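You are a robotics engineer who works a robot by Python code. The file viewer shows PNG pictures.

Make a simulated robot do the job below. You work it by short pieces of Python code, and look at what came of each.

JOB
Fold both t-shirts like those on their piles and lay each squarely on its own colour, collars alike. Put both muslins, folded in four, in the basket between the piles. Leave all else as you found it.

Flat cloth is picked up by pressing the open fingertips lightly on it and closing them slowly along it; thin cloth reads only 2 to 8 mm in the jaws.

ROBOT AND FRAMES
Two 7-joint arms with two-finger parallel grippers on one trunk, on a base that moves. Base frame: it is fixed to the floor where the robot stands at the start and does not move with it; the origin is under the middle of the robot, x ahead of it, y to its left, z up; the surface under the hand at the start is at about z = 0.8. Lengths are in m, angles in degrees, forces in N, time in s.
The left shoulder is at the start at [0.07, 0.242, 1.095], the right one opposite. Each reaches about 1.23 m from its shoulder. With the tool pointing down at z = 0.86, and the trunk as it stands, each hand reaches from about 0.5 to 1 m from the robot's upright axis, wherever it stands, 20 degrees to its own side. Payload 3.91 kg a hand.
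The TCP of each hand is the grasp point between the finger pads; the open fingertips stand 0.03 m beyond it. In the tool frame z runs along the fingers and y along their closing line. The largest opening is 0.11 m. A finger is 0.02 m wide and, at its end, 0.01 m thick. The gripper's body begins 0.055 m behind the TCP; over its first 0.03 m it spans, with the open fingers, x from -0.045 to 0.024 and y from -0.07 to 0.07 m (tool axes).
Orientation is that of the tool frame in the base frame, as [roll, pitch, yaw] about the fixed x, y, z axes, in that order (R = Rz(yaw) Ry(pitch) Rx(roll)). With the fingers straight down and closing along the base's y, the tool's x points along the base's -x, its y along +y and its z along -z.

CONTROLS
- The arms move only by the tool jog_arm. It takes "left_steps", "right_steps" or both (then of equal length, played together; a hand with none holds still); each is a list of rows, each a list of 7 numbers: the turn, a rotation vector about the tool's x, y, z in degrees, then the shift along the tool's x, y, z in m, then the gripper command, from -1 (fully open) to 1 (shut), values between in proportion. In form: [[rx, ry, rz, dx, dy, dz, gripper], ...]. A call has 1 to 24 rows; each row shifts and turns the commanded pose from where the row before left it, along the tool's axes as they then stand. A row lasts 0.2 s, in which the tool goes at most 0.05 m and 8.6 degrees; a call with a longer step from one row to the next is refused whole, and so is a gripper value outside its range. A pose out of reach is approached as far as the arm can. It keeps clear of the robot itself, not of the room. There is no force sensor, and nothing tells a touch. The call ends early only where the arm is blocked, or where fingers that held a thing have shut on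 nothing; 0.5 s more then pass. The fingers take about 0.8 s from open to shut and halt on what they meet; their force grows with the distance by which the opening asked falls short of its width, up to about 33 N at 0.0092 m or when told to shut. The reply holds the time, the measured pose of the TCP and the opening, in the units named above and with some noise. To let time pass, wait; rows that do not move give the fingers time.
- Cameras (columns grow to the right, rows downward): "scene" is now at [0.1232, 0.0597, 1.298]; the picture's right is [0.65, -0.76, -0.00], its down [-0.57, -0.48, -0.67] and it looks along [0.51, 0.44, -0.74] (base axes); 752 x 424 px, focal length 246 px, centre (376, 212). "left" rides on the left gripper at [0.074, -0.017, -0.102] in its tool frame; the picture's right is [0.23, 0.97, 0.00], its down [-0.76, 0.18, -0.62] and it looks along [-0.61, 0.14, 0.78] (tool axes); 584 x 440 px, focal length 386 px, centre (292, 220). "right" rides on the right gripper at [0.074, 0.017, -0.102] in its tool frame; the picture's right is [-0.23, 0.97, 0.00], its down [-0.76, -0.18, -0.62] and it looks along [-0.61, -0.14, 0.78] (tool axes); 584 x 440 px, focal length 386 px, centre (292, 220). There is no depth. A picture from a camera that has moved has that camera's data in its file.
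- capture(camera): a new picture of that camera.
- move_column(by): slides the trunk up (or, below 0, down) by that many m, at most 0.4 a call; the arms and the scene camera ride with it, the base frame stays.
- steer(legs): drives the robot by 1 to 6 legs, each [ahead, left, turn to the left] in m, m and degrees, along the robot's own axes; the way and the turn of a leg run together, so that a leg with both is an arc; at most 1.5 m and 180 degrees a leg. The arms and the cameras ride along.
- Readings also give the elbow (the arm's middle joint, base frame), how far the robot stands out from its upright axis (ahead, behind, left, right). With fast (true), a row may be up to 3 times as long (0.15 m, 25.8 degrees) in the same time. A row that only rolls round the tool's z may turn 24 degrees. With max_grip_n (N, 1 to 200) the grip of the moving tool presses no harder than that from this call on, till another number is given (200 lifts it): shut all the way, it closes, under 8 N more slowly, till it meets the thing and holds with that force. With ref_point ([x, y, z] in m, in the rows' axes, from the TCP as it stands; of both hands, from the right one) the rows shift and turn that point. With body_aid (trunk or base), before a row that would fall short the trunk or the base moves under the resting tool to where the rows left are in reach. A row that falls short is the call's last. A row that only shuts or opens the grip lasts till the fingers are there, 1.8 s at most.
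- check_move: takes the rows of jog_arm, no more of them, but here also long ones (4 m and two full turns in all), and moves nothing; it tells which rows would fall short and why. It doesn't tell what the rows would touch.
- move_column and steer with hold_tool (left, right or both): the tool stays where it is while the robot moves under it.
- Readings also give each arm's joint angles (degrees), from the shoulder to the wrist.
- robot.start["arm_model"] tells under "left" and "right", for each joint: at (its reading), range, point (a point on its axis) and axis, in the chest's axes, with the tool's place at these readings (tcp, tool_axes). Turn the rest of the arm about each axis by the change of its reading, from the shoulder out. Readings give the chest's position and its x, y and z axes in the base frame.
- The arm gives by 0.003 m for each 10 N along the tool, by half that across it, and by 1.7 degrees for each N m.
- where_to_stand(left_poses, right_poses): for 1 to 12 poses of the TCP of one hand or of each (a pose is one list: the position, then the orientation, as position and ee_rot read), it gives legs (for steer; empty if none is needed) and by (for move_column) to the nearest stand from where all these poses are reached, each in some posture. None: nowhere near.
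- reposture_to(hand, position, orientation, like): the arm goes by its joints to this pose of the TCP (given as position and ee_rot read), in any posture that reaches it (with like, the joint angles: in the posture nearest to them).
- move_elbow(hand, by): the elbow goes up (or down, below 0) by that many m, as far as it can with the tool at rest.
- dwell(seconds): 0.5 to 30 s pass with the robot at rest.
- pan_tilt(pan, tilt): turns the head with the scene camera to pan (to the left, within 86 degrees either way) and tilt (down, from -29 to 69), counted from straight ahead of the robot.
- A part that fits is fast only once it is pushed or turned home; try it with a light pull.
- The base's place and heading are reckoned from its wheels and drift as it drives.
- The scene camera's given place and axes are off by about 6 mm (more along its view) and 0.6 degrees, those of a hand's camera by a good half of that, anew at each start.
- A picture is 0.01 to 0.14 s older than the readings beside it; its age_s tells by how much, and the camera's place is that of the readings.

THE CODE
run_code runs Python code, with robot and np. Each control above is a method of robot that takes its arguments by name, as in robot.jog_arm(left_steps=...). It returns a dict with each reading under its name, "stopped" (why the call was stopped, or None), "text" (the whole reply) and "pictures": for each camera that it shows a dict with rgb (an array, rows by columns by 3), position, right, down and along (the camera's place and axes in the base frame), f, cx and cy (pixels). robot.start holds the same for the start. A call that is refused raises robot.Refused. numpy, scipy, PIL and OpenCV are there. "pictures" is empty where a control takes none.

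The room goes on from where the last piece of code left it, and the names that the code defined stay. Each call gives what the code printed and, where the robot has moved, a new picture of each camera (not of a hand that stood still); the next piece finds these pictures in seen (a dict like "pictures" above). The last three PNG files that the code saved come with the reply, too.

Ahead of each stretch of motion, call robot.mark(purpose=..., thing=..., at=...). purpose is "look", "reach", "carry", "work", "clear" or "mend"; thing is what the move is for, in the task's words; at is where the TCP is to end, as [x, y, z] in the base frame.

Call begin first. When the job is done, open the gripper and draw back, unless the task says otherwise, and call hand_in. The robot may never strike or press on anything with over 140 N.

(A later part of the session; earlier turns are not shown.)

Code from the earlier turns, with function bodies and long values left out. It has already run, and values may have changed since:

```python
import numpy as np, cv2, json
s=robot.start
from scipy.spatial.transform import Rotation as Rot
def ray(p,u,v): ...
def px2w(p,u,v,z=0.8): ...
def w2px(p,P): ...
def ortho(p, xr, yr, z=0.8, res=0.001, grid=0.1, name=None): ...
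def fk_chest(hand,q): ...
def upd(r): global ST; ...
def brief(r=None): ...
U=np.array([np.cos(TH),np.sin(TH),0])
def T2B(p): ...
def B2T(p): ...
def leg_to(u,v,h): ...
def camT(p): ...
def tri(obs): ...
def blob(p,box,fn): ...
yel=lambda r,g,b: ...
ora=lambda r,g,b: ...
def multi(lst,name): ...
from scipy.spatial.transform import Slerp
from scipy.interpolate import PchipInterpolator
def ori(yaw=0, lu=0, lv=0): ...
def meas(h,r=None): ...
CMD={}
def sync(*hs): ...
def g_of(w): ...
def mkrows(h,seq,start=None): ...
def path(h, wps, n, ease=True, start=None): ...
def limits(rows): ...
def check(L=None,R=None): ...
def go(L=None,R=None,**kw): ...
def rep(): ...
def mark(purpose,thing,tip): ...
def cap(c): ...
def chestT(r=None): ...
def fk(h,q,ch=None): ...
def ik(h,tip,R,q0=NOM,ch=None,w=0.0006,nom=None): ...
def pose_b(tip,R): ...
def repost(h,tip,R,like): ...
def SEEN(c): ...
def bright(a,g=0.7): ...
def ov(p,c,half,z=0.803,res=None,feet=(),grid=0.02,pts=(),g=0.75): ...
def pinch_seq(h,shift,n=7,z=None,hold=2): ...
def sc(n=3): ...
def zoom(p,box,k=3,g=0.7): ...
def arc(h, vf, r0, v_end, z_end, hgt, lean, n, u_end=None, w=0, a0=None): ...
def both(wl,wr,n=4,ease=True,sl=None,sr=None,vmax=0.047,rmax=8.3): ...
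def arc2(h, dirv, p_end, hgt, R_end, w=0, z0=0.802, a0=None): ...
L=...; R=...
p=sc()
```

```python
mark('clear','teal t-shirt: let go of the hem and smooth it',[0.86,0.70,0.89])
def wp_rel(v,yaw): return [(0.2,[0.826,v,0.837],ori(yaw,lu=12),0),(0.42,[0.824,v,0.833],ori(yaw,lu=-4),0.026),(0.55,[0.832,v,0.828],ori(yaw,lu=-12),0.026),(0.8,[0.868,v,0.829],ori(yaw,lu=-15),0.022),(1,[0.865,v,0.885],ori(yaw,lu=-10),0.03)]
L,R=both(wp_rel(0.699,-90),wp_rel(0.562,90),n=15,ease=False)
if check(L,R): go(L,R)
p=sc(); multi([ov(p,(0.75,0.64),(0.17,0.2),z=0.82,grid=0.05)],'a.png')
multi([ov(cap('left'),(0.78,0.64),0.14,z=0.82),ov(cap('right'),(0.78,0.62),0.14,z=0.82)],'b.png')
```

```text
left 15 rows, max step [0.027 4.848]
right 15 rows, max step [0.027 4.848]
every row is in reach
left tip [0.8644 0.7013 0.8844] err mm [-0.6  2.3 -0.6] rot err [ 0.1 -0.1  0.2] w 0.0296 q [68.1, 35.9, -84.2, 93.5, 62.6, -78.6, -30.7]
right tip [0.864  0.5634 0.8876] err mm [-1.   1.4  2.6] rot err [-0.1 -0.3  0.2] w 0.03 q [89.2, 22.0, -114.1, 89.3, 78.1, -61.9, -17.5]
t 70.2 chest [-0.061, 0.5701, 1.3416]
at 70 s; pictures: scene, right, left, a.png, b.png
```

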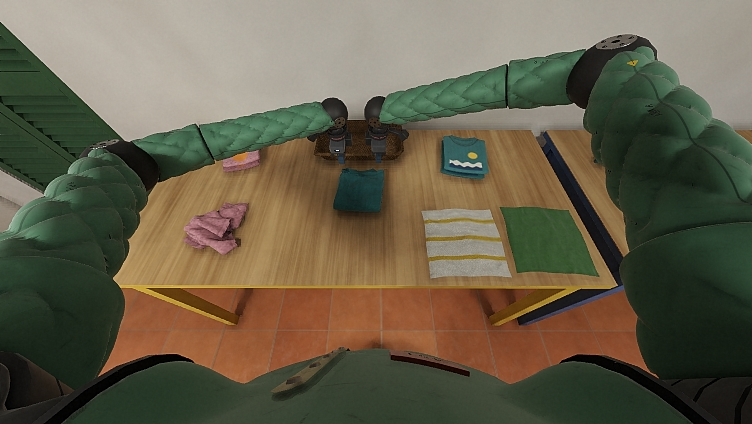

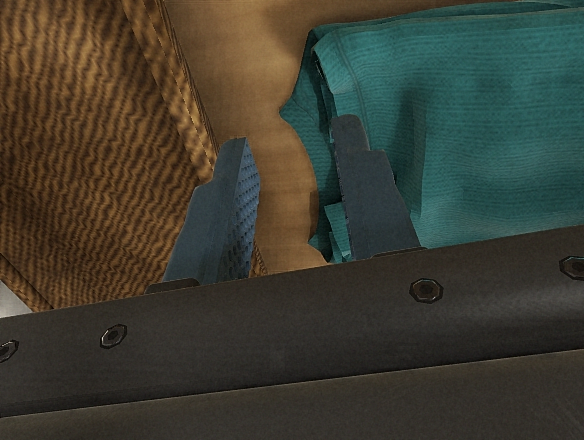

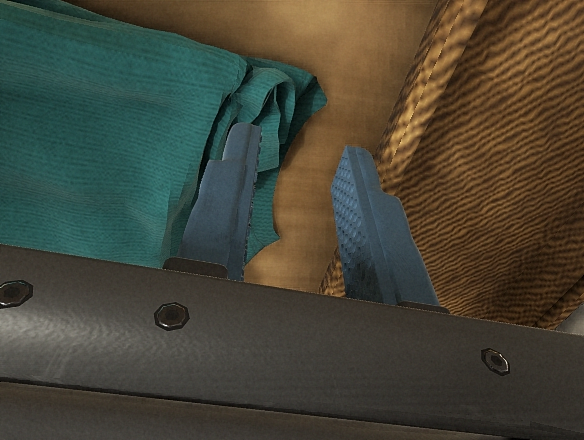

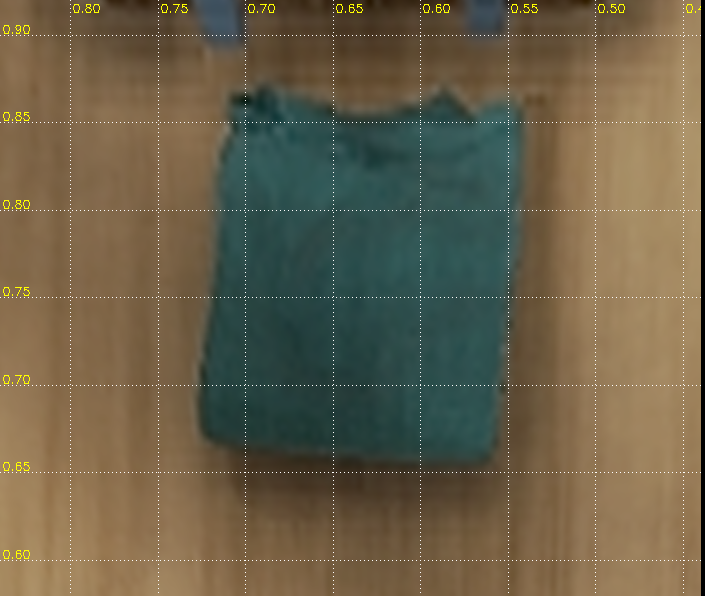

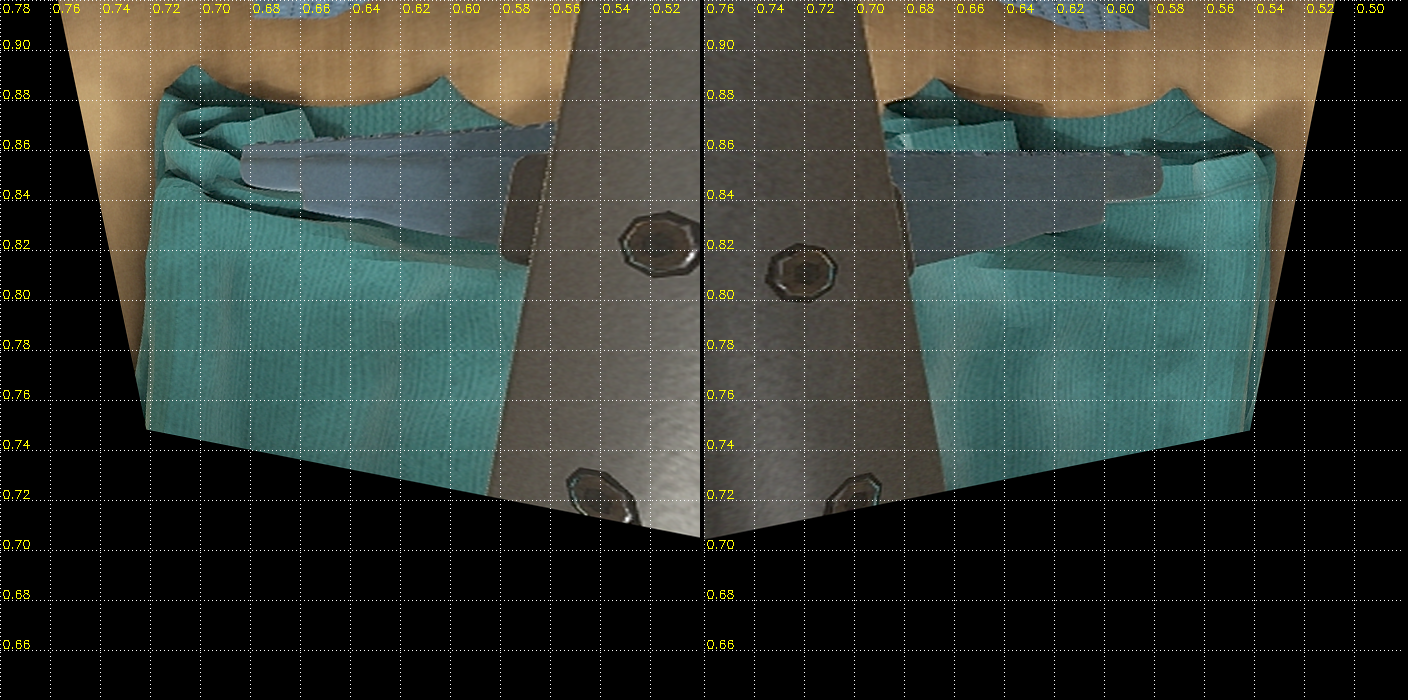

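```python
def pair(mid,sep,ang,lean=0,w=0,dz=0):
    # ang: 0 = left hand on the +v side; lean>0: wrists toward the pair's forward direction
    a=np.radians(ang); e=np.array([-np.sin(a),np.cos(a),0]); f=np.array([np.cos(a),np.sin(a),0]); mid=np.asarray(mid,float)
    return ((mid+e*sep/2+[0,0,dz/2],ori(ang-90,lean*f[0],lean*f[1]),w),(mid-e*sep/2-[0,0,dz/2],ori(ang+90,lean*f[0],lean*f[1]),w))
def pairpath(keys,n=4,ease=True,vmax=0.047,rmax=8.3):
    # keys: rows of (fraction, u, v, z, sep, ang, lean, w); the first is the start
    K=np.array(keys,float); f=PchipInterpolator(K[:,0],K[:,1:])
    while True:
        t=np.arange(1,n+1)/n
        if ease: t=t-0.55*np.sin(2*np.pi*t)/(2*np.pi)
        Q=[pair(x[:3],x[3],x[4],x[5],max(x[6],0)) for x in f(np.clip(t*K[-1,0],0,K[-1,0]))]
        L=[q[0] for q in Q]; R=[q[1] for q in Q]; s0=pair(K[0,1:4],*K[0,4:])
        if all(a<=vmax and b<=rmax for a,b in (limits(mkrows('left',L,s0[0][:2])),limits(mkrows('right',R,s0[1][:2])))): return L,R
        n+=1
sync()
k0=[0,0.8642,0.6323,0.886,0.138,0,-10,0.03]; k1=[1,0.763,0.577,0.872,0.155,84.7,-9,0.062]
L,R=pairpath([k0,[0.5,0.805,0.605,0.895,0.15,42,-9,0.046],k1])
check(L,R)
L2,R2=pairpath([[0]+k1[1:],[0.2,0.763,0.60,0.81,0.155,84.7,-20,0],[0.4,0.763,0.68,1.0,0.155,84.7,0,0],[0.7,0.925,0.10,1.03,0.155,82,0,0],[1,0.945,0.27,0.87,0.155,82,30,0]])
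check(L+L2,R+R2)
for h,Q in (('left',L+L2),('right',R+R2)):
    q=np.array(ST[h+'_joint angles'])
    for i,(p,Rr,w) in enumerate(Q):
        q,e,er=ik(h,p,Rr,q0=q,nom=q,w=0.002)
        if i%8==0 or i==len(Q)-1: print(h,i,p.round(3),q.round(),round(e,4))
```

```text
left 16 rows, max step [0.022 8.144]
right 16 rows, max step [0.005 8.144]
every row is in reach
left 115 rows, max step [0.046 8.144]
right 115 rows, max step [0.047 8.144]
left hand would fall short: row 16, 17, 18, 19 (row 16: the arm would meet the other arm; short by 0.003 m and 0.0 degrees; the last pose is in reach with the trunk moved by -0.15 m; with body_aid the robot looks for a place from which the rows are in reach)
right hand would fall short: row 19 (row 19: the arm would meet the other arm; short by 0.024 m and 4.0 degrees; another posture of the arm reaches the last pose; with body_aid the robot looks for a place from which the rows are in reach)
left 0 [0.857 0.7   0.887] [ 68.  36. -84.  93.  63. -79. -29.] 0.0
left 8 [0.738 0.648 0.894] [ 69.  34. -89. 106.  62. -89.  33.] 0.0
left 16 [0.686 0.584 0.868] [ 67.  28. -91. 105.  65. -93.  74.] 0.0
left 24 [0.686 0.586 0.84 ] [ 67.  26. -94. 103.  63. -95.  75.] 0.0
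left 32 [0.686 0.591 0.819] [ 67.  24. -96. 101.  61. -96.  75.] 0.0
left 40 [0.686 0.601 0.81 ] [ 67.  24. -97. 100.  60. -97.  75.] 0.0
left 48 [0.686 0.628 0.846] [ 68.  29. -95. 105.  62. -96.  73.] 0.0
left 56 [0.686 0.683 0.984] [ 71.  42. -83. 116.  74. -92.  67.] 0.0
left 64 [0.72  0.557 1.015] [ 74.  29. -83. 107.  77. -93.  71.] 0.0
left 72 [0.812 0.221 1.027] [ 78. -10. -83.  62.  76. -92.  63.] 0.0
left 80 [0.852 0.111 1.028] [ 83. -21. -90.  43.  84. -83.  57.] 0.0259
left 88 [0.861 0.123 0.996] [ 81. -21. -90.  40.  86. -78.  53.] 0.012
left 96 [0.866 0.16  0.951] [ 77. -16. -89.  44.  87. -72.  50.] 0.0
left 104 [0.868 0.21  0.911] [ 72.  -7. -87.  53.  88. -66.  48.] 0.0
left 112 [0.868 0.266 0.878] [ 68.   0. -85.  59.  89. -61.  45.] 0.0
left 114 [0.868 0.281 0.87 ] [ 67.   2. -84.  61.  89. -60.  44.] 0.0
right 0 [0.863 0.561 0.887] [  88.   22. -114.   88.   79.  -62.  -21.] 0.0
right 8 [0.854 0.551 0.894] [  87.   25. -111.   89.   85.  -59.  -75.] 0.0
right 16 [0.84  0.57  0.868] [  84.   24. -109.   86.   89.  -59. -113.] 0.0
right 24 [0.84  0.571 0.84 ] [  81.   25. -109.   85.   89.  -55. -115.] 0.0
right 32 [0.84  0.576 0.819] [  79.   26. -108.   84.   90.  -51. -117.] 0.0
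right 40 [0.84  0.587 0.81 ] [  77.   25. -107.   83.   90.  -49. -118.] 0.0
right 48 [0.84  0.614 0.846] [  81.   22. -107.   84.   90.  -54. -114.] 0.0
right 56 [0.84  0.668 0.984] [  92.   14. -108.   83.   94.  -72. -106.] 0.0
right 64 [0.874 0.541 1.015] [  95.   24. -108.   86.   96.  -74. -113.] 0.0
right 72 [0.966 0.201 1.027] [  95.   41. -110.   73.   99.  -76. -143.] 0.0
right 80 [1.005 0.089 1.028] [  94.   41. -110.   59.  101.  -77. -156.] 0.0
right 88 [1.014 0.101 0.996] [  93.   38. -112.   57.   97.  -77. -154.] 0.0
right 96 [1.019 0.138 0.951] [  91.   32. -116.   55.   92.  -77. -148.] 0.0
right 104 [1.021 0.189 0.911] [  89.   26. -119.   53.   88.  -79. -142.] 0.0
right 112 [1.022 0.244 0.878] [  86.   19. -122.   49.   86.  -81. -138.] 0.0
right 114 [1.022 0.259 0.87 ] [  85.   17. -122.   47.   86.  -82. -138.] 0.0
at 70 s; pictures: scene
```

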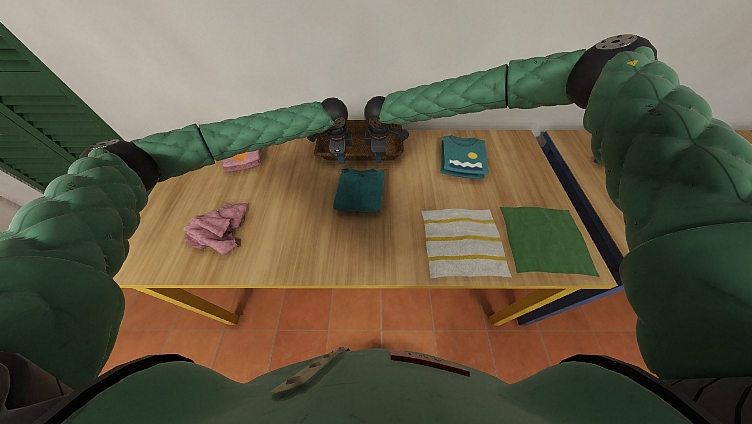

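```python
def ch_at(u,v,h,z=None):
    Rz=Rot.from_euler('z',h,degrees=True).as_matrix()
    return np.array([u,v,z or ST['chest position'][2]])+Rz@np.array([0.018,0.004,-0.007]),Rz@np.array(s['chest axes']).T
def segd(a,b,c,d):
    t=np.linspace(0,1,25)[:,None]; A=a+(b-a)*t; B=c+(d-c)*t
    return np.linalg.norm(A[:,None]-B[None],axis=2).min()
def sim(ch,L,R,step=4,verbose=True):
    qs={h:np.array(ST[h+'_joint angles']) for h in ('left','right')}; worst=9; emax=0
    idx=sorted(set(list(range(0,len(L),step))+[len(L)-1]))
    for i in idx:
        P={}
        for h,Q in (('left',L),('right',R)):
            qs[h],e,er=ik(h,Q[i][0],Q[i][1],q0=qs[h],nom=qs[h],w=0.001,ch=ch); emax=max(emax,e); P[h]=fk(h,qs[h],ch)
        d=min(segd(P['right'][2][3],P['right'][2][5],P['left'][2][5],P['left'][0]),segd(P['left'][2][3],P['left'][2][5],P['right'][2][5],P['right'][0]),segd(P['left'][2][3],P['left'][2][5],P['right'][2][3],P['right'][2][5]))
        worst=min(worst,d)
        if verbose: print(i,round(d,3),qs['left'].round(),qs['right'].round())
    return round(worst,3),round(emax,4),qs
print(chestT()[0],B2T([*ST['robot x, y, heading'][:2],0]))
for st in [(0.023,0.569,0),(0.07,0.3,0),(0.07,0.3,12),(0.09,0.25,10)]:
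    print(st,sim(ch_at(*st),L+L2,R+R2,step=8,verbose=False))
```

```text
[0.0359 0.5722 1.3416] [0.0227 0.5687 0.    ]
(0.023, 0.569, 0) (np.float64(0.08), np.float64(0.0246), {'left': array([ 67.1916,   2.681 , -83.8469,  62.2768,  88.2904, -61.0784,  45.1415]), 'right': array([  85.9123,   17.9838, -121.8149,   49.6687,   85.6661,  -82.1306, -136.5761])})
(0.07, 0.3, 0) (np.float64(0.114), np.float64(0.0), {'left': array([ 58.3064,  29.7148, -73.5127,  88.3277,  84.5832, -67.4379,  42.3043]), 'right': array([  83.5816,    1.9413, -116.9232,   48.1272,   86.2961,  -90.3052, -123.5248])})
(0.07, 0.3, 12) (np.float64(0.121), np.float64(0.0), {'left': array([ 59.1242,  14.0973, -74.2551,  79.3137,  82.8231, -71.922 ,  37.1607]), 'right': array([  86.5783,   19.7076, -118.7239,   62.2251,   87.5714,  -88.8919, -115.9336])})
(0.09, 0.25, 10) (np.float64(0.128), np.float64(0.0), {'left': array([ 58.3863,  22.1619, -73.9995,  85.7375,  84.2105, -71.1773,  37.4703]), 'right': array([  85.6482,   13.7709, -117.3208,   60.3624,   87.8591,  -90.5765, -113.9458])})
at 70 s; pictures: none, as the robot has not moved
```

```python
mark('reach','teal t-shirt: right edge of the folded packet',[0.686,0.583,0.81])
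upd(robot.steer(legs=[leg_to(0.08,0.27,10)],hold_tool='both')); rep(); print(ST['robot x, y, heading'],B2T([*ST['robot x, y, heading'][:2],0]))
sync()
L,R=pairpath([k0,[0.5,0.805,0.605,0.895,0.15,42,-9,0.046],k1])
if check(L,R): go(L,R)
p=sc(); multi([ov(p,(0.78,0.42),(0.42,0.62),z=0.80,grid=0.1,res=0.001)],'a.png')
multi([ov(cap('left'),(0.77,0.62),0.14,z=0.815,feet=[(*CMD['left'],0.062)]),ov(cap('right'),(0.77,0.62),0.14,z=0.815,feet=[(*CMD['right'],0.062)])],'b.png')
```

```text
left tip [0.8637 0.7082 0.8836] err mm [-0.7  6.8 -0.7] rot err [0.2 0.3 0.4] w 0.0296 q [67.9, 47.7, -83.9, 93.6, 67.5, -72.7, -51.8]
right tip [0.8641 0.5699 0.8865] err mm [ 0.1  6.6 -1.1] rot err [-0.   0.2  0.3] w 0.03 q [86.7, 7.9, -111.3, 81.1, 78.5, -67.0, -1.9]
t 76.7 chest [0.0455, 0.2948, 1.3444]
[0.031, 0.2833, 20.1] [0.0783 0.274  0.    ]
left 16 rows, max step [0.022 8.144]
right 16 rows, max step [0.009 8.144]
every row is in reach
left tip [0.6853 0.5843 0.8718] err mm [-0.5  0.1 -0.2] rot err [-0.  -0.2 -0.1] w 0.0616 q [56.6, 46.1, -78.5, 115.7, 57.5, -94.8, 51.8]
right tip [0.8402 0.5701 0.8724] err mm [0.  0.3 0.4] rot err [-0.1  0.1 -0.1] w 0.0605 q [84.6, 11.3, -109.9, 82.2, 87.2, -59.4, -91.9]
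t 80.7 chest [0.0445, 0.2941, 1.3447]
at 81 s; pictures: scene, right, left, a.png, b.png
```

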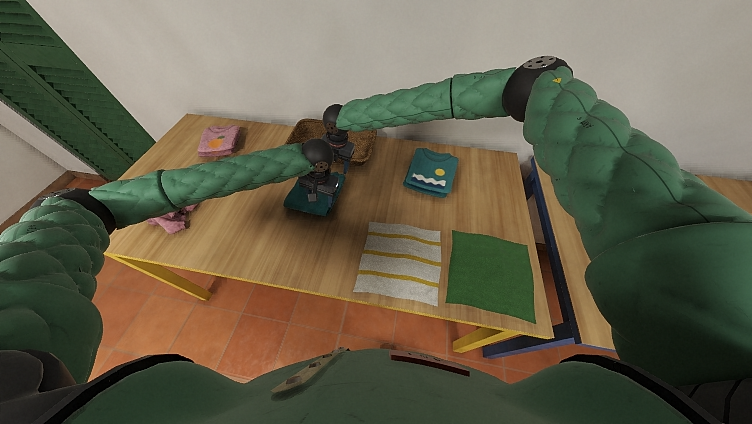

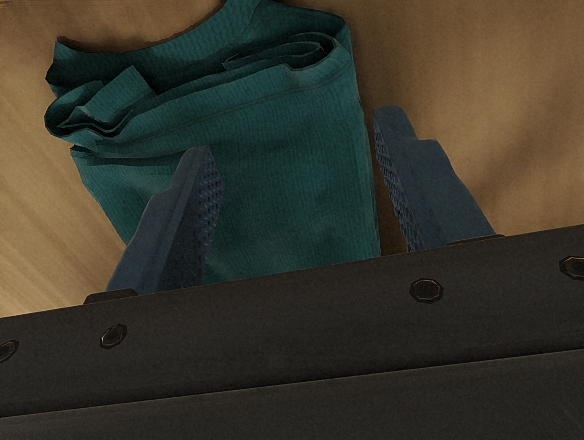

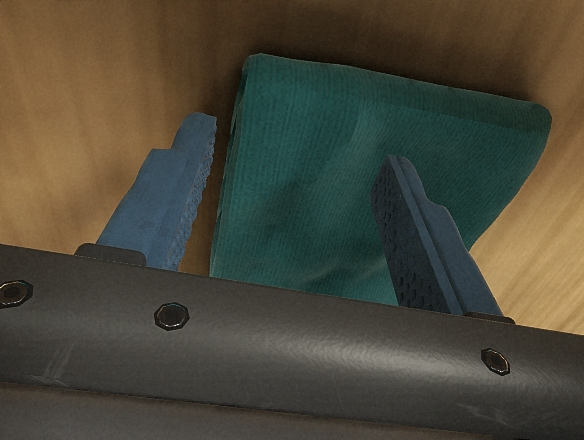

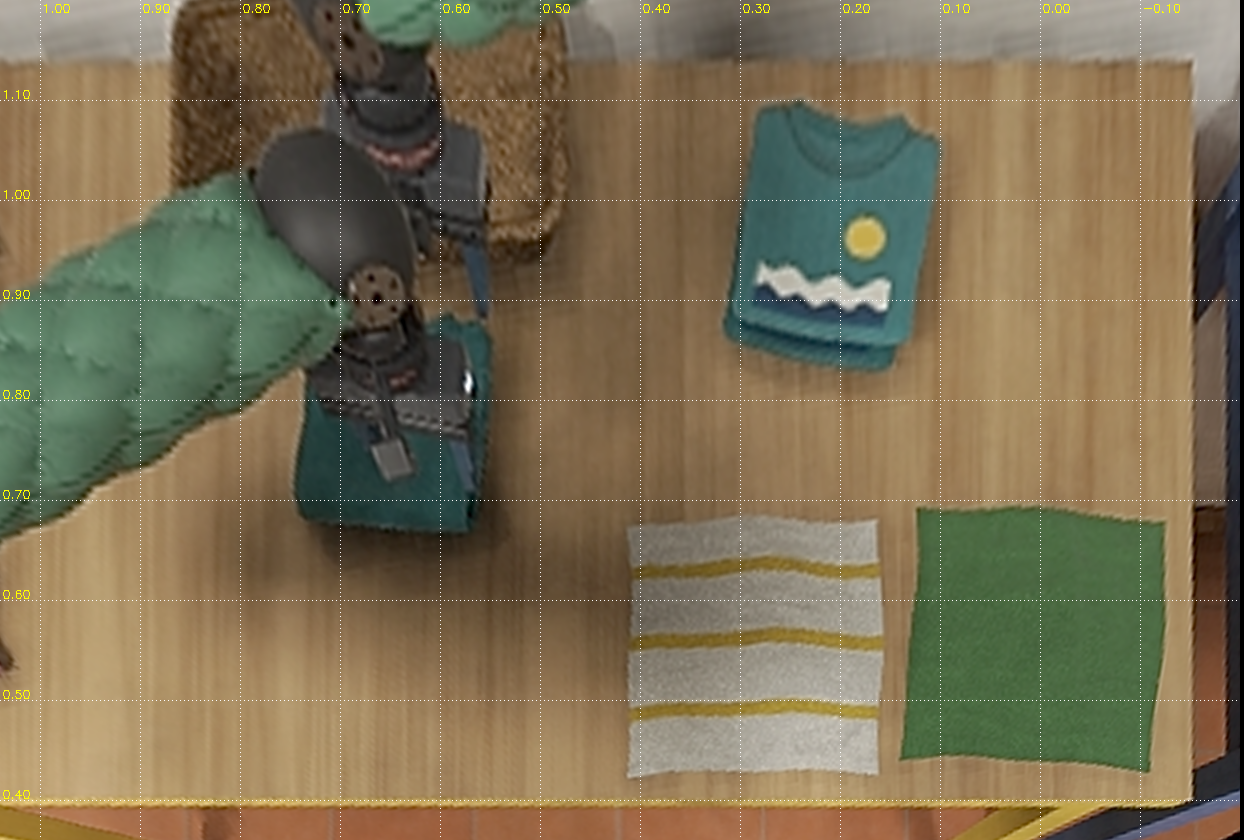

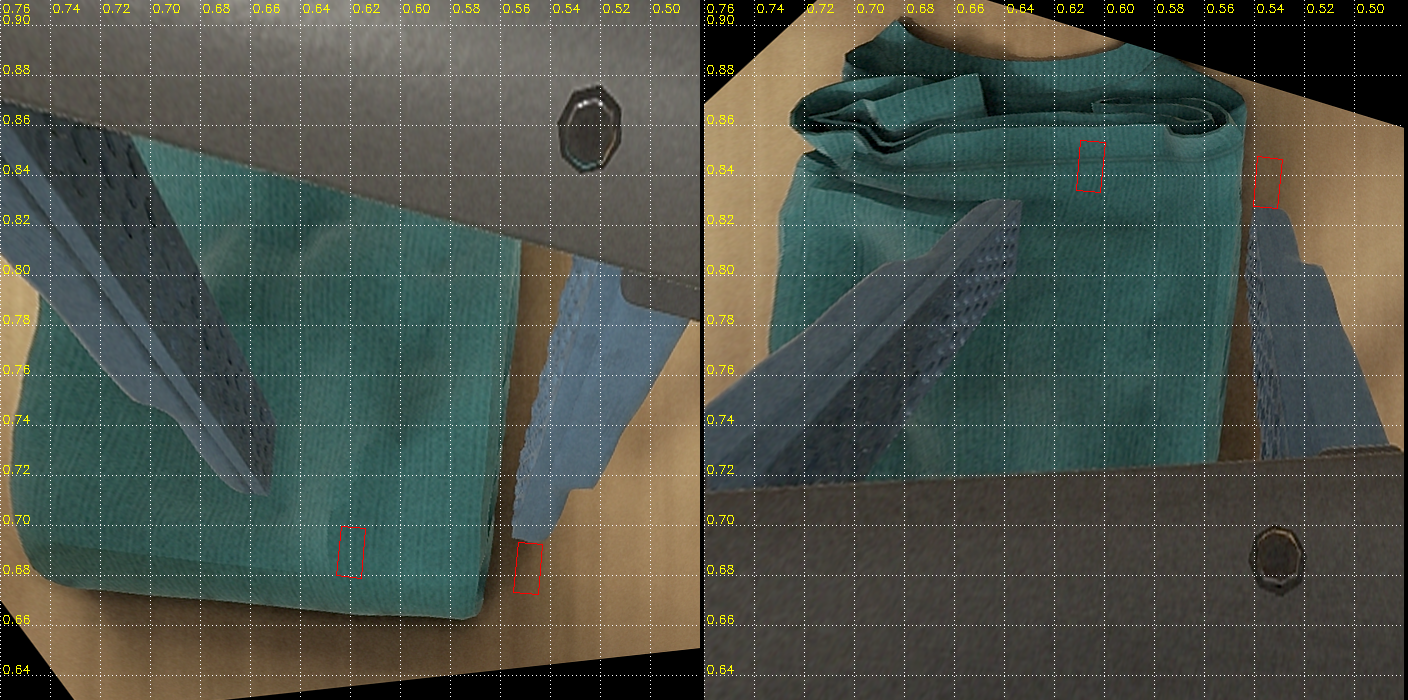

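```python
k2=[1,0.765,0.582,0.8035,0.152,83.4,-10,0.062]
L,R=pairpath([[0]+k1[1:],[0.55,0.765,0.581,0.828,0.152,83.4,-10,0.062],k2],n=7)
go(L,R)
multi([zoom(cap('left'),(100,0,560,300),1.6),zoom(cap('right'),(40,0,500,300),1.6)],'b.png')
```

```text
left tip [0.6893 0.5909 0.8072] err mm [-0.2  0.1  3.7] rot err [-0.5 -0.   0.1] w 0.0616 q [54.1, 45.0, -81.3, 110.9, 53.6, -90.1, 49.4]
right tip [0.84   0.5739 0.8069] err mm [-0.5  0.7  3.4] rot err [-0.3  0.   0.2] w 0.0628 q [80.4, 9.6, -111.5, 77.7, 85.0, -55.5, -92.3]
t 82.8 chest [0.0422, 0.2933, 1.3438]
at 83 s; pictures: scene, right, left, b.png
```

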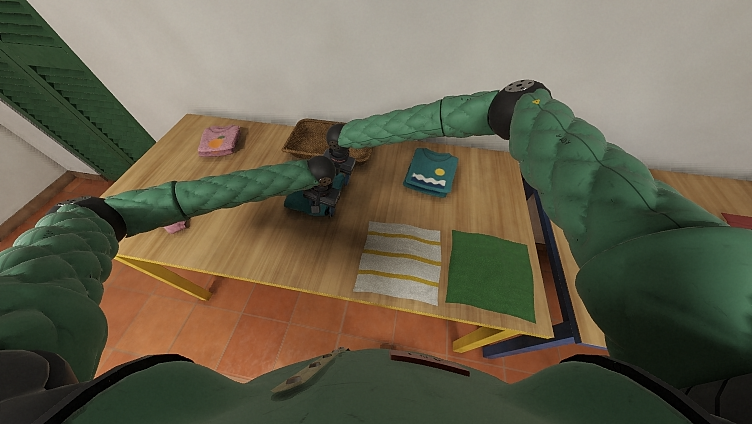

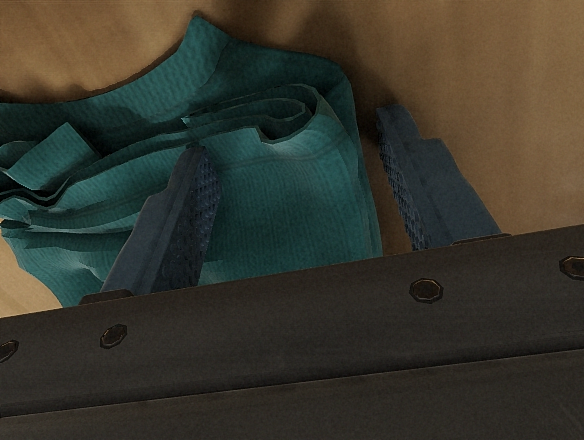

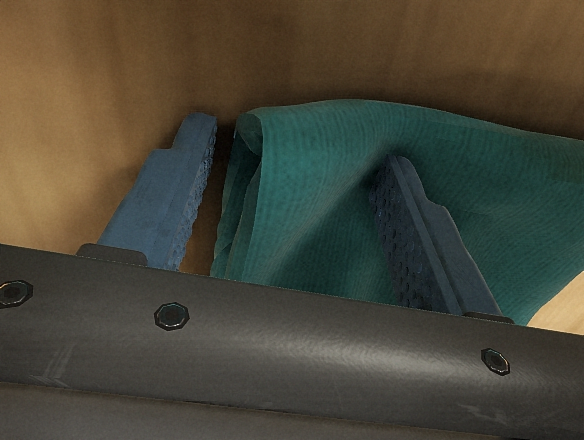

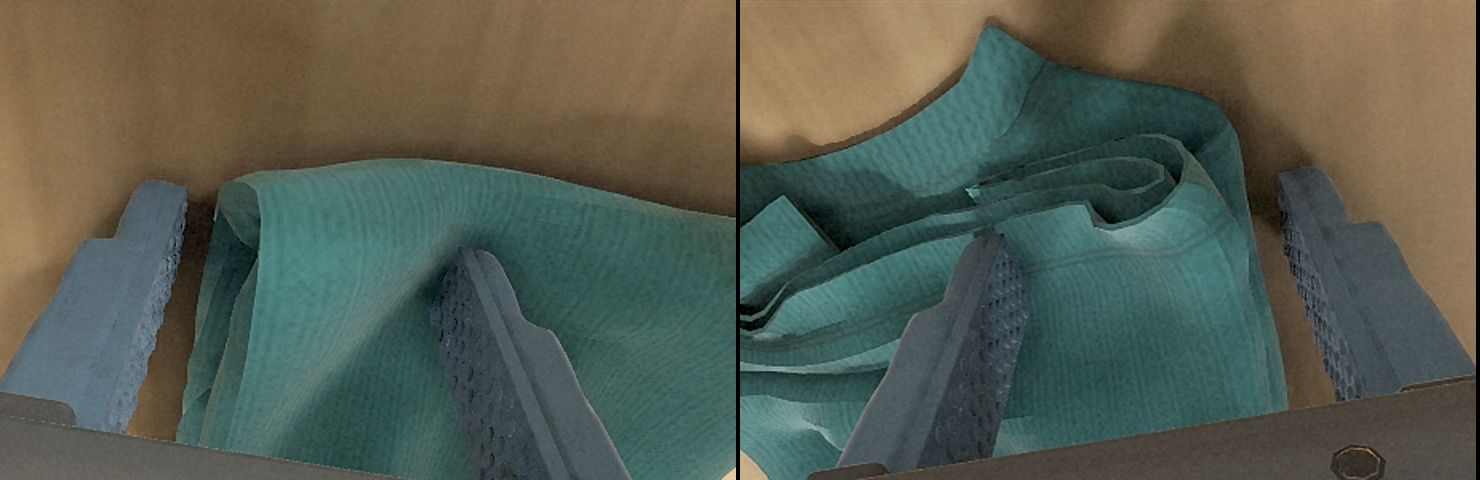

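```python
mark('carry','teal t-shirt onto the teal pile',[0.945,0.27,0.87])
k3=[1,0.7672,0.601,0.8045,0.152,83.4,-17,0.0]
L,R=pairpath([[0]+k2[1:],[0.7,0.767,0.600,0.8042,0.152,83.4,-17,0.02],k3],n=11,ease=False)
L+=[L[-1]]; R+=[R[-1]]
k4=[1,0.769,0.618,0.86,0.152,83.4,-12,0.0]
L2,R2=pairpath([[0]+k3[1:],k4],n=5)
go(L+L2,R+R2)
multi([zoom(cap('left'),(100,0,560,300),1.6),zoom(cap('right'),(40,0,500,300),1.6)],'b.png')
multi([zoom(sc(),(250,130,400,240),6)],'a.png')
```

```text
left tip [0.6934 0.627  0.8597] err mm [-0.1  0.2 -0.3] rot err [ 0.   0.1 -0.3] w 0.0101 q [57.4, 48.3, -80.2, 113.7, 55.8, -93.8, 47.6]
right tip [0.844  0.6095 0.86  ] err mm [-0.5  0.3 -0. ] rot err [ 0.2  0.3 -0. ] w 0.0082 q [82.8, 8.4, -109.1, 78.1, 87.0, -56.3, -91.7]
t 87.8 chest [0.0445, 0.2947, 1.3452]
at 90 s; pictures: scene, right, left, b.png, a.png
```

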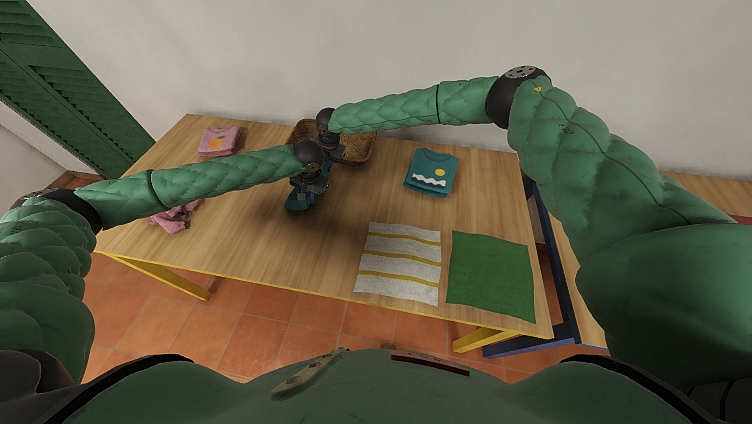

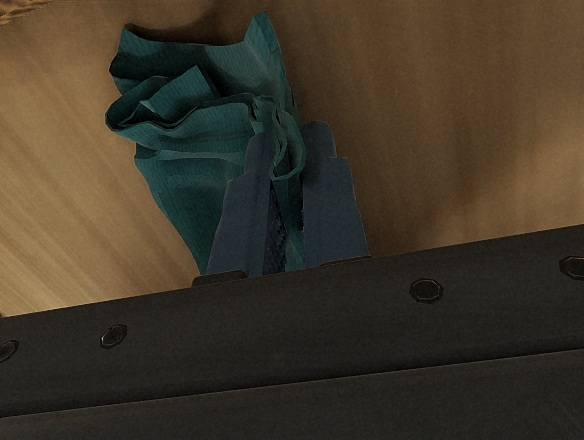

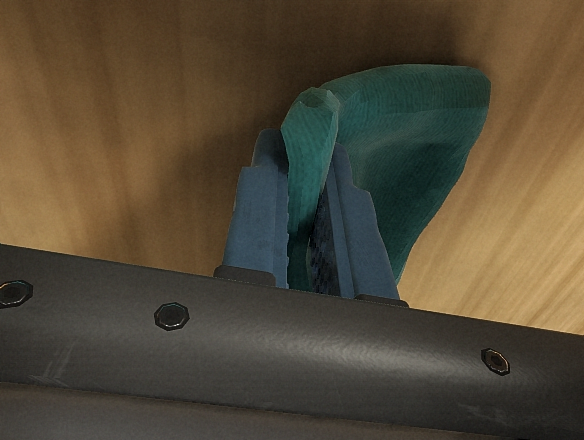

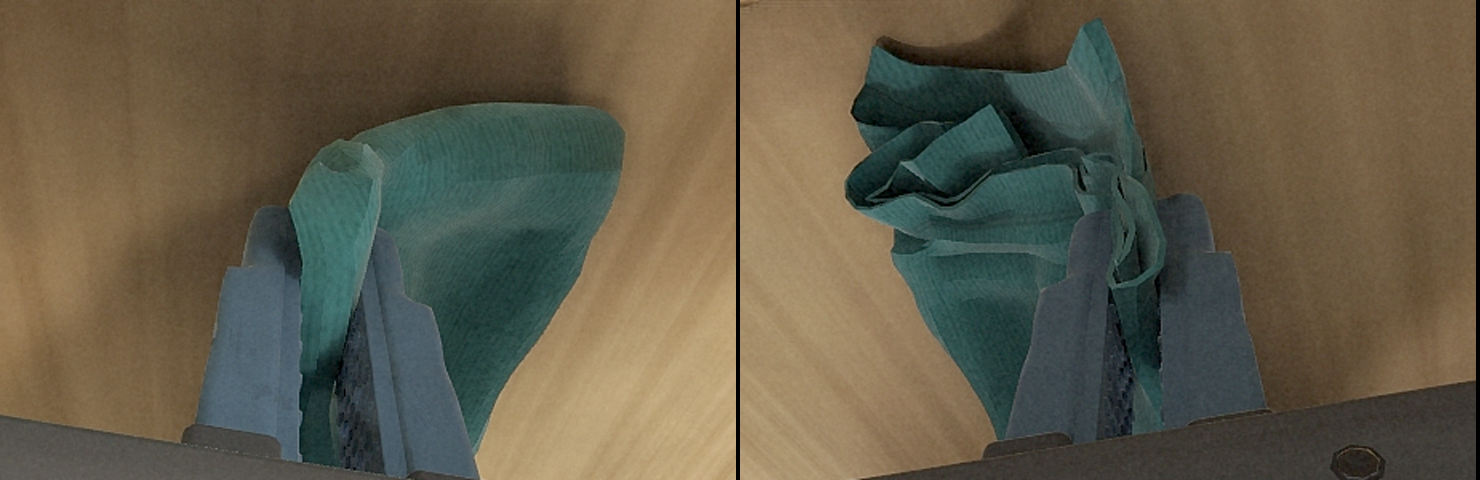

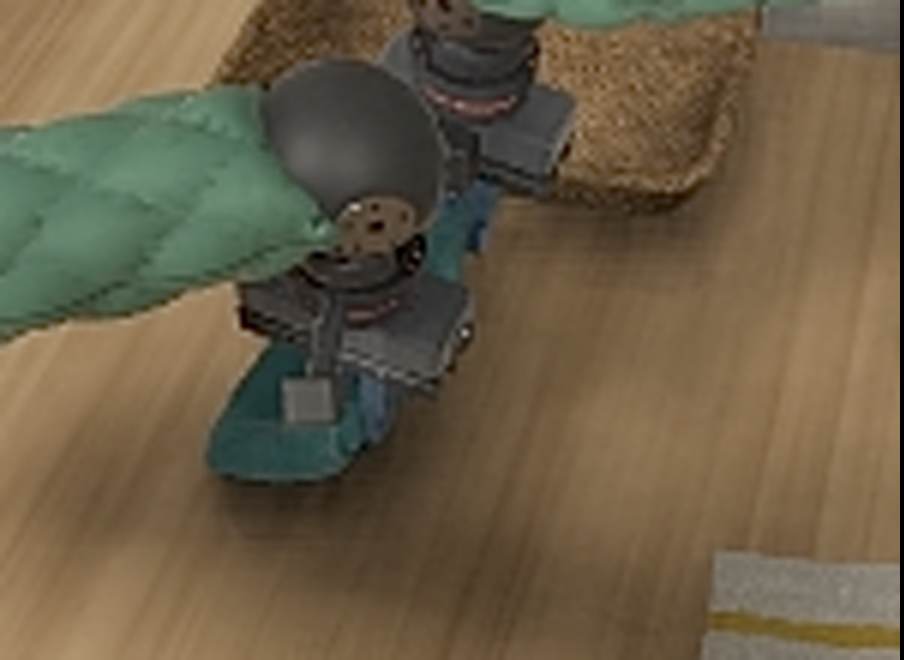

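```python
pa=np.array([0.990,-0.139,0]); pb=np.array([0.139,0.990,0]); PM=np.array([0.934,0.2105,0])
def onp(t,z): q=PM+t*pb; return [q[0],q[1],z]
k5=[1,*onp(-0.10,0.995),0.152,82,5,0]
L,R=pairpath([[0]+k4[1:],[0.2,0.772,0.635,0.945,0.152,83.4,-5,0],[0.38,0.775,0.55,0.995,0.152,83.4,0,0],[0.66,0.81,0.33,1.0,0.152,83,0,0],k5],vmax=0.04)
L3,R3=pairpath([[0]+k5[1:],[0.5,*onp(-0.02,0.94),0.152,82,20,0],[1,*onp(0.05,0.868),0.152,82,42,0]])
print(check(L+L3,R+R3))
if check(L,R): go(L,R)
multi([zoom(cap('left'),(100,0,560,300),1.6),zoom(cap('right'),(40,0,500,300),1.6)],'b.png')
multi([zoom(sc(),(380,90,530,220),6)],'a.png')
```

```text
left 41 rows, max step [0.047 8.152]
right 41 rows, max step [0.047 8.152]
every row is in reach
True
left 34 rows, max step [0.039 1.387]
right 34 rows, max step [0.04  1.387]
every row is in reach
left tip [0.844  0.1212 0.9941] err mm [-0.9 -0.9 -0.9] rot err [ 0.3 -0.   0.1] w 0.0101 q [68.2, 0.1, -76.2, 82.4, 68.1, -95.4, 59.5]
right tip [0.9947 0.1001 0.9951] err mm [-0.7 -0.9  0.1] rot err [0.1 0.1 0.1] w 0.0082 q [97.5, 44.5, -114.4, 87.6, 93.3, -75.1, -119.9]
t 100.8 chest [0.0486, 0.2864, 1.3445]
at 101 s; pictures: scene, right, left, b.png, a.png
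```

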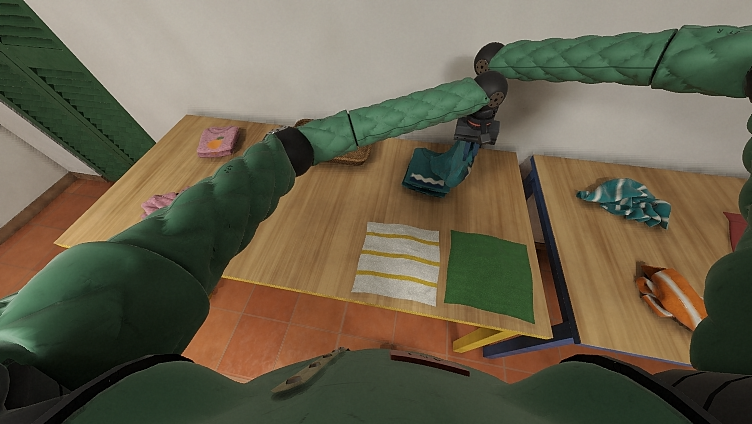

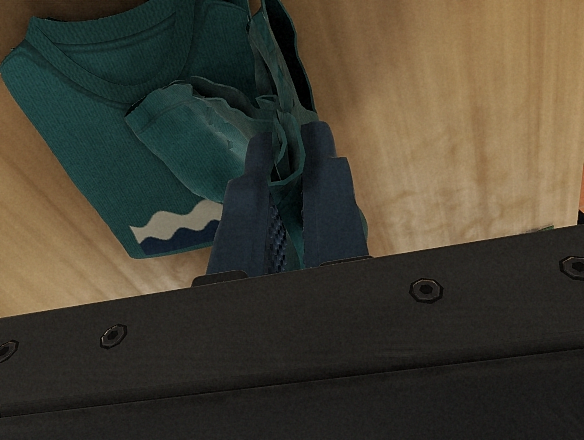

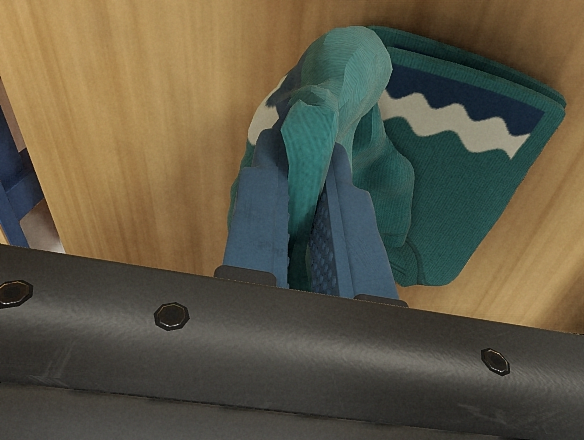

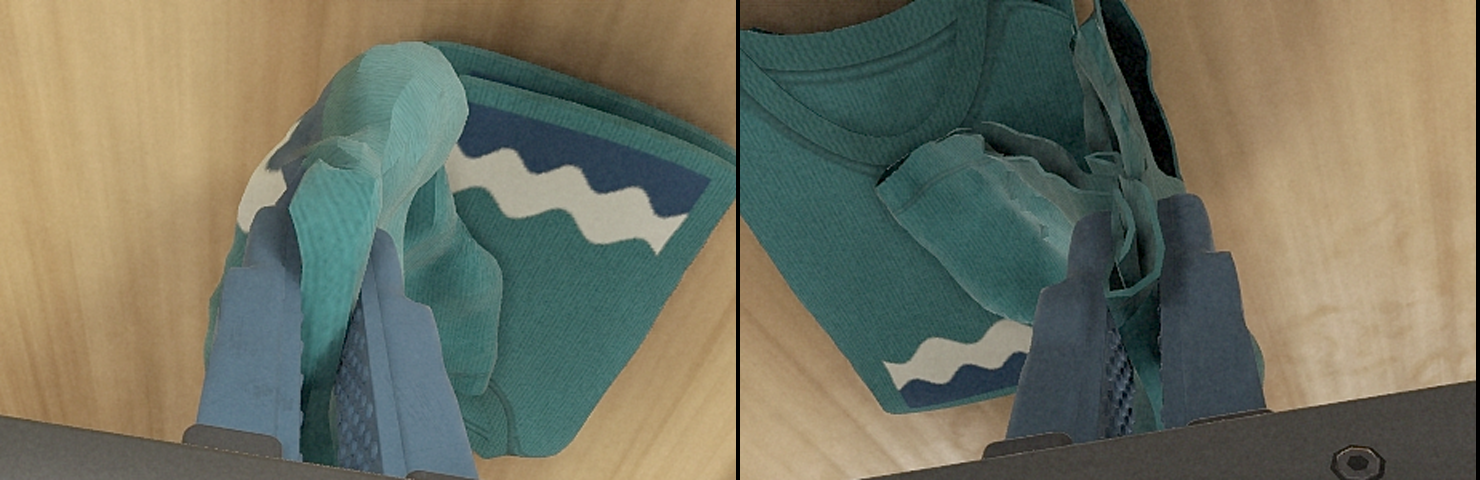

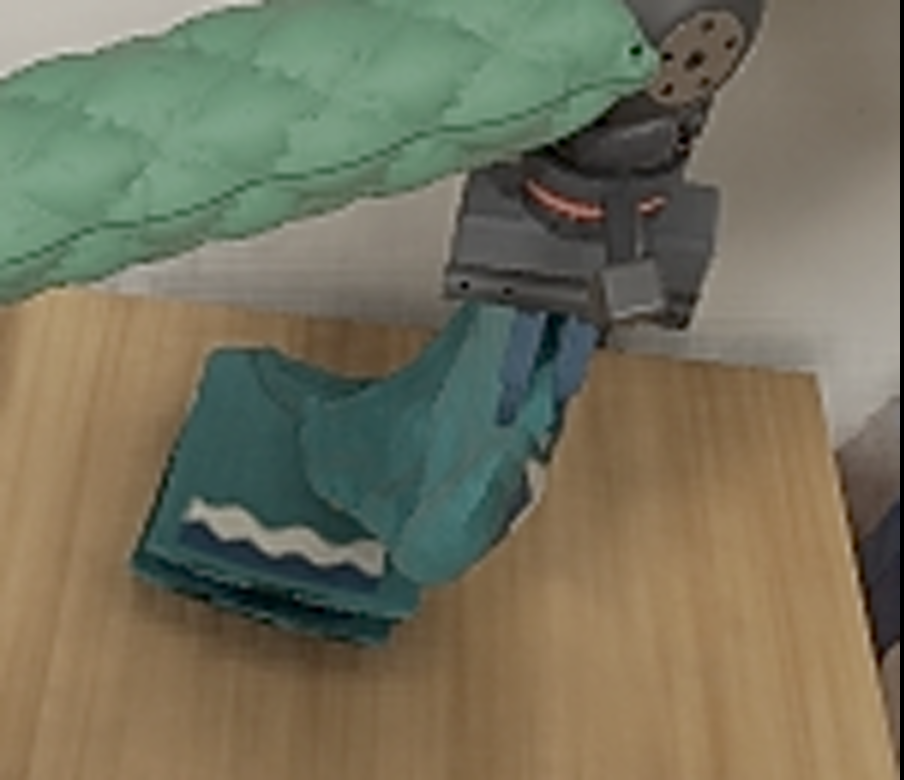

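```python
pl=cap('left'); pr=cap('right'); p=sc()
def tp(X): return np.round([(X-PM)@pa,(X-PM)@pb,X[2]],3)
X,e=tri([(pr,(125,115)),(pl,(405,246)),(p,(430.3,157))]); print(X,tp(X),e)
X,e=tri([(pl,(350,35)),(p,(450,184))]); print(X,tp(X),e)
# pile top from the hand cameras
multi([ov(pl,(0.94,0.21),0.15,z=0.84),ov(pr,(0.94,0.21),0.15,z=0.84)],'a.png')
X,e=tri([(pl,(529,136)),(pr,(133,240))]); print('print corner',X,e)
X,e=tri([(pl,(544,110)),(pr,(139,254))]); print('print corner2',X,e)
```

```text
[0.9966 0.2214 0.8452] [0.06  0.019 0.845] [array([-4.2,  4. ]), array([-8.6, -5.1]), array([-0.9, -0.9])]
[0.8184 0.1453 0.8894] [-0.105 -0.081  0.889] [array([4. , 2.7]), array([0.7, 0.4])]
print corner [0.8853 0.2961 0.8307] [array([-4.5, -1.8]), array([-3.3,  2. ])]
print corner2 [0.8656 0.3018 0.8271] [array([-2.1, -0.8]), array([-1.4,  0.8])]
at 101 s; pictures: a.png
```

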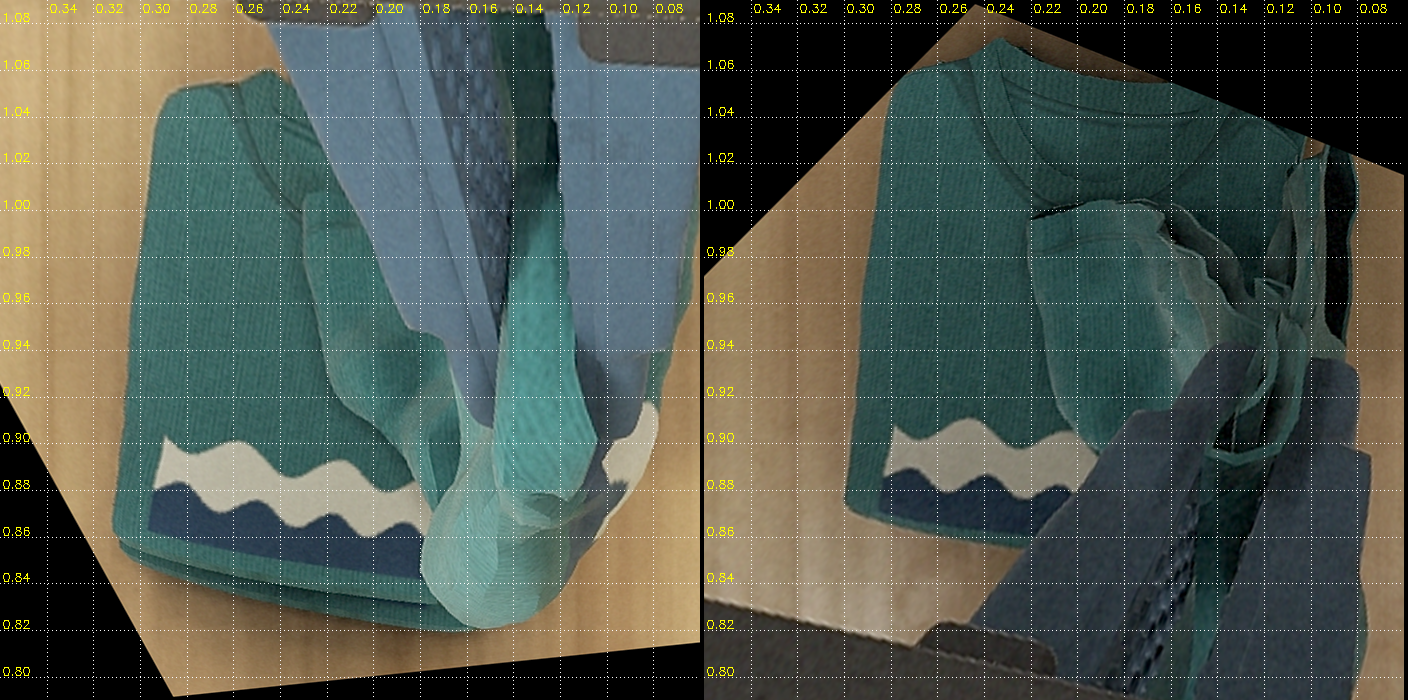

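```python
k6=[1,*onp(0.040,0.866),0.152,82,52,0]
L,R=pairpath([[0]+k5[1:],[0.25,*onp(-0.075,0.964),0.152,82,12,0],[0.5,*onp(-0.028,0.946),0.152,82,25,0],[0.75,*onp(0.014,0.912),0.152,82,39,0],k6],n=14)
if check(L,R): go(L,R)
p=sc(); multi([ov(p,(0.94,0.21),0.17,z=0.85,grid=0.05),zoom(p,(370,110,490,220),6)],'a.png')
multi([zoom(cap('left'),(0,0,560,300),1.4),zoom(cap('right'),(20,0,580,300),1.4)],'b.png')
```

```text
left 14 rows, max step [0.027 6.176]
right 14 rows, max step [0.027 6.176]
every row is in reach
left tip [0.8639 0.26   0.8662] err mm [-0.4 -0.6  0.2] rot err [-0.   0.   0.1] w 0.0094 q [45.2, 16.1, -56.6, 80.1, 90.5, -70.7, 24.0]
right tip [1.0147 0.2406 0.8662] err mm [-0.1  1.1  0.2] rot err [ 0.3  0.1 -0. ] w 0.0078 q [85.2, 7.6, -128.2, 52.4, 86.8, -102.4, -116.6]
t 105.2 chest [0.0473, 0.2918, 1.3424]
at 107 s; pictures: scene, right, left, a.png, b.png
```

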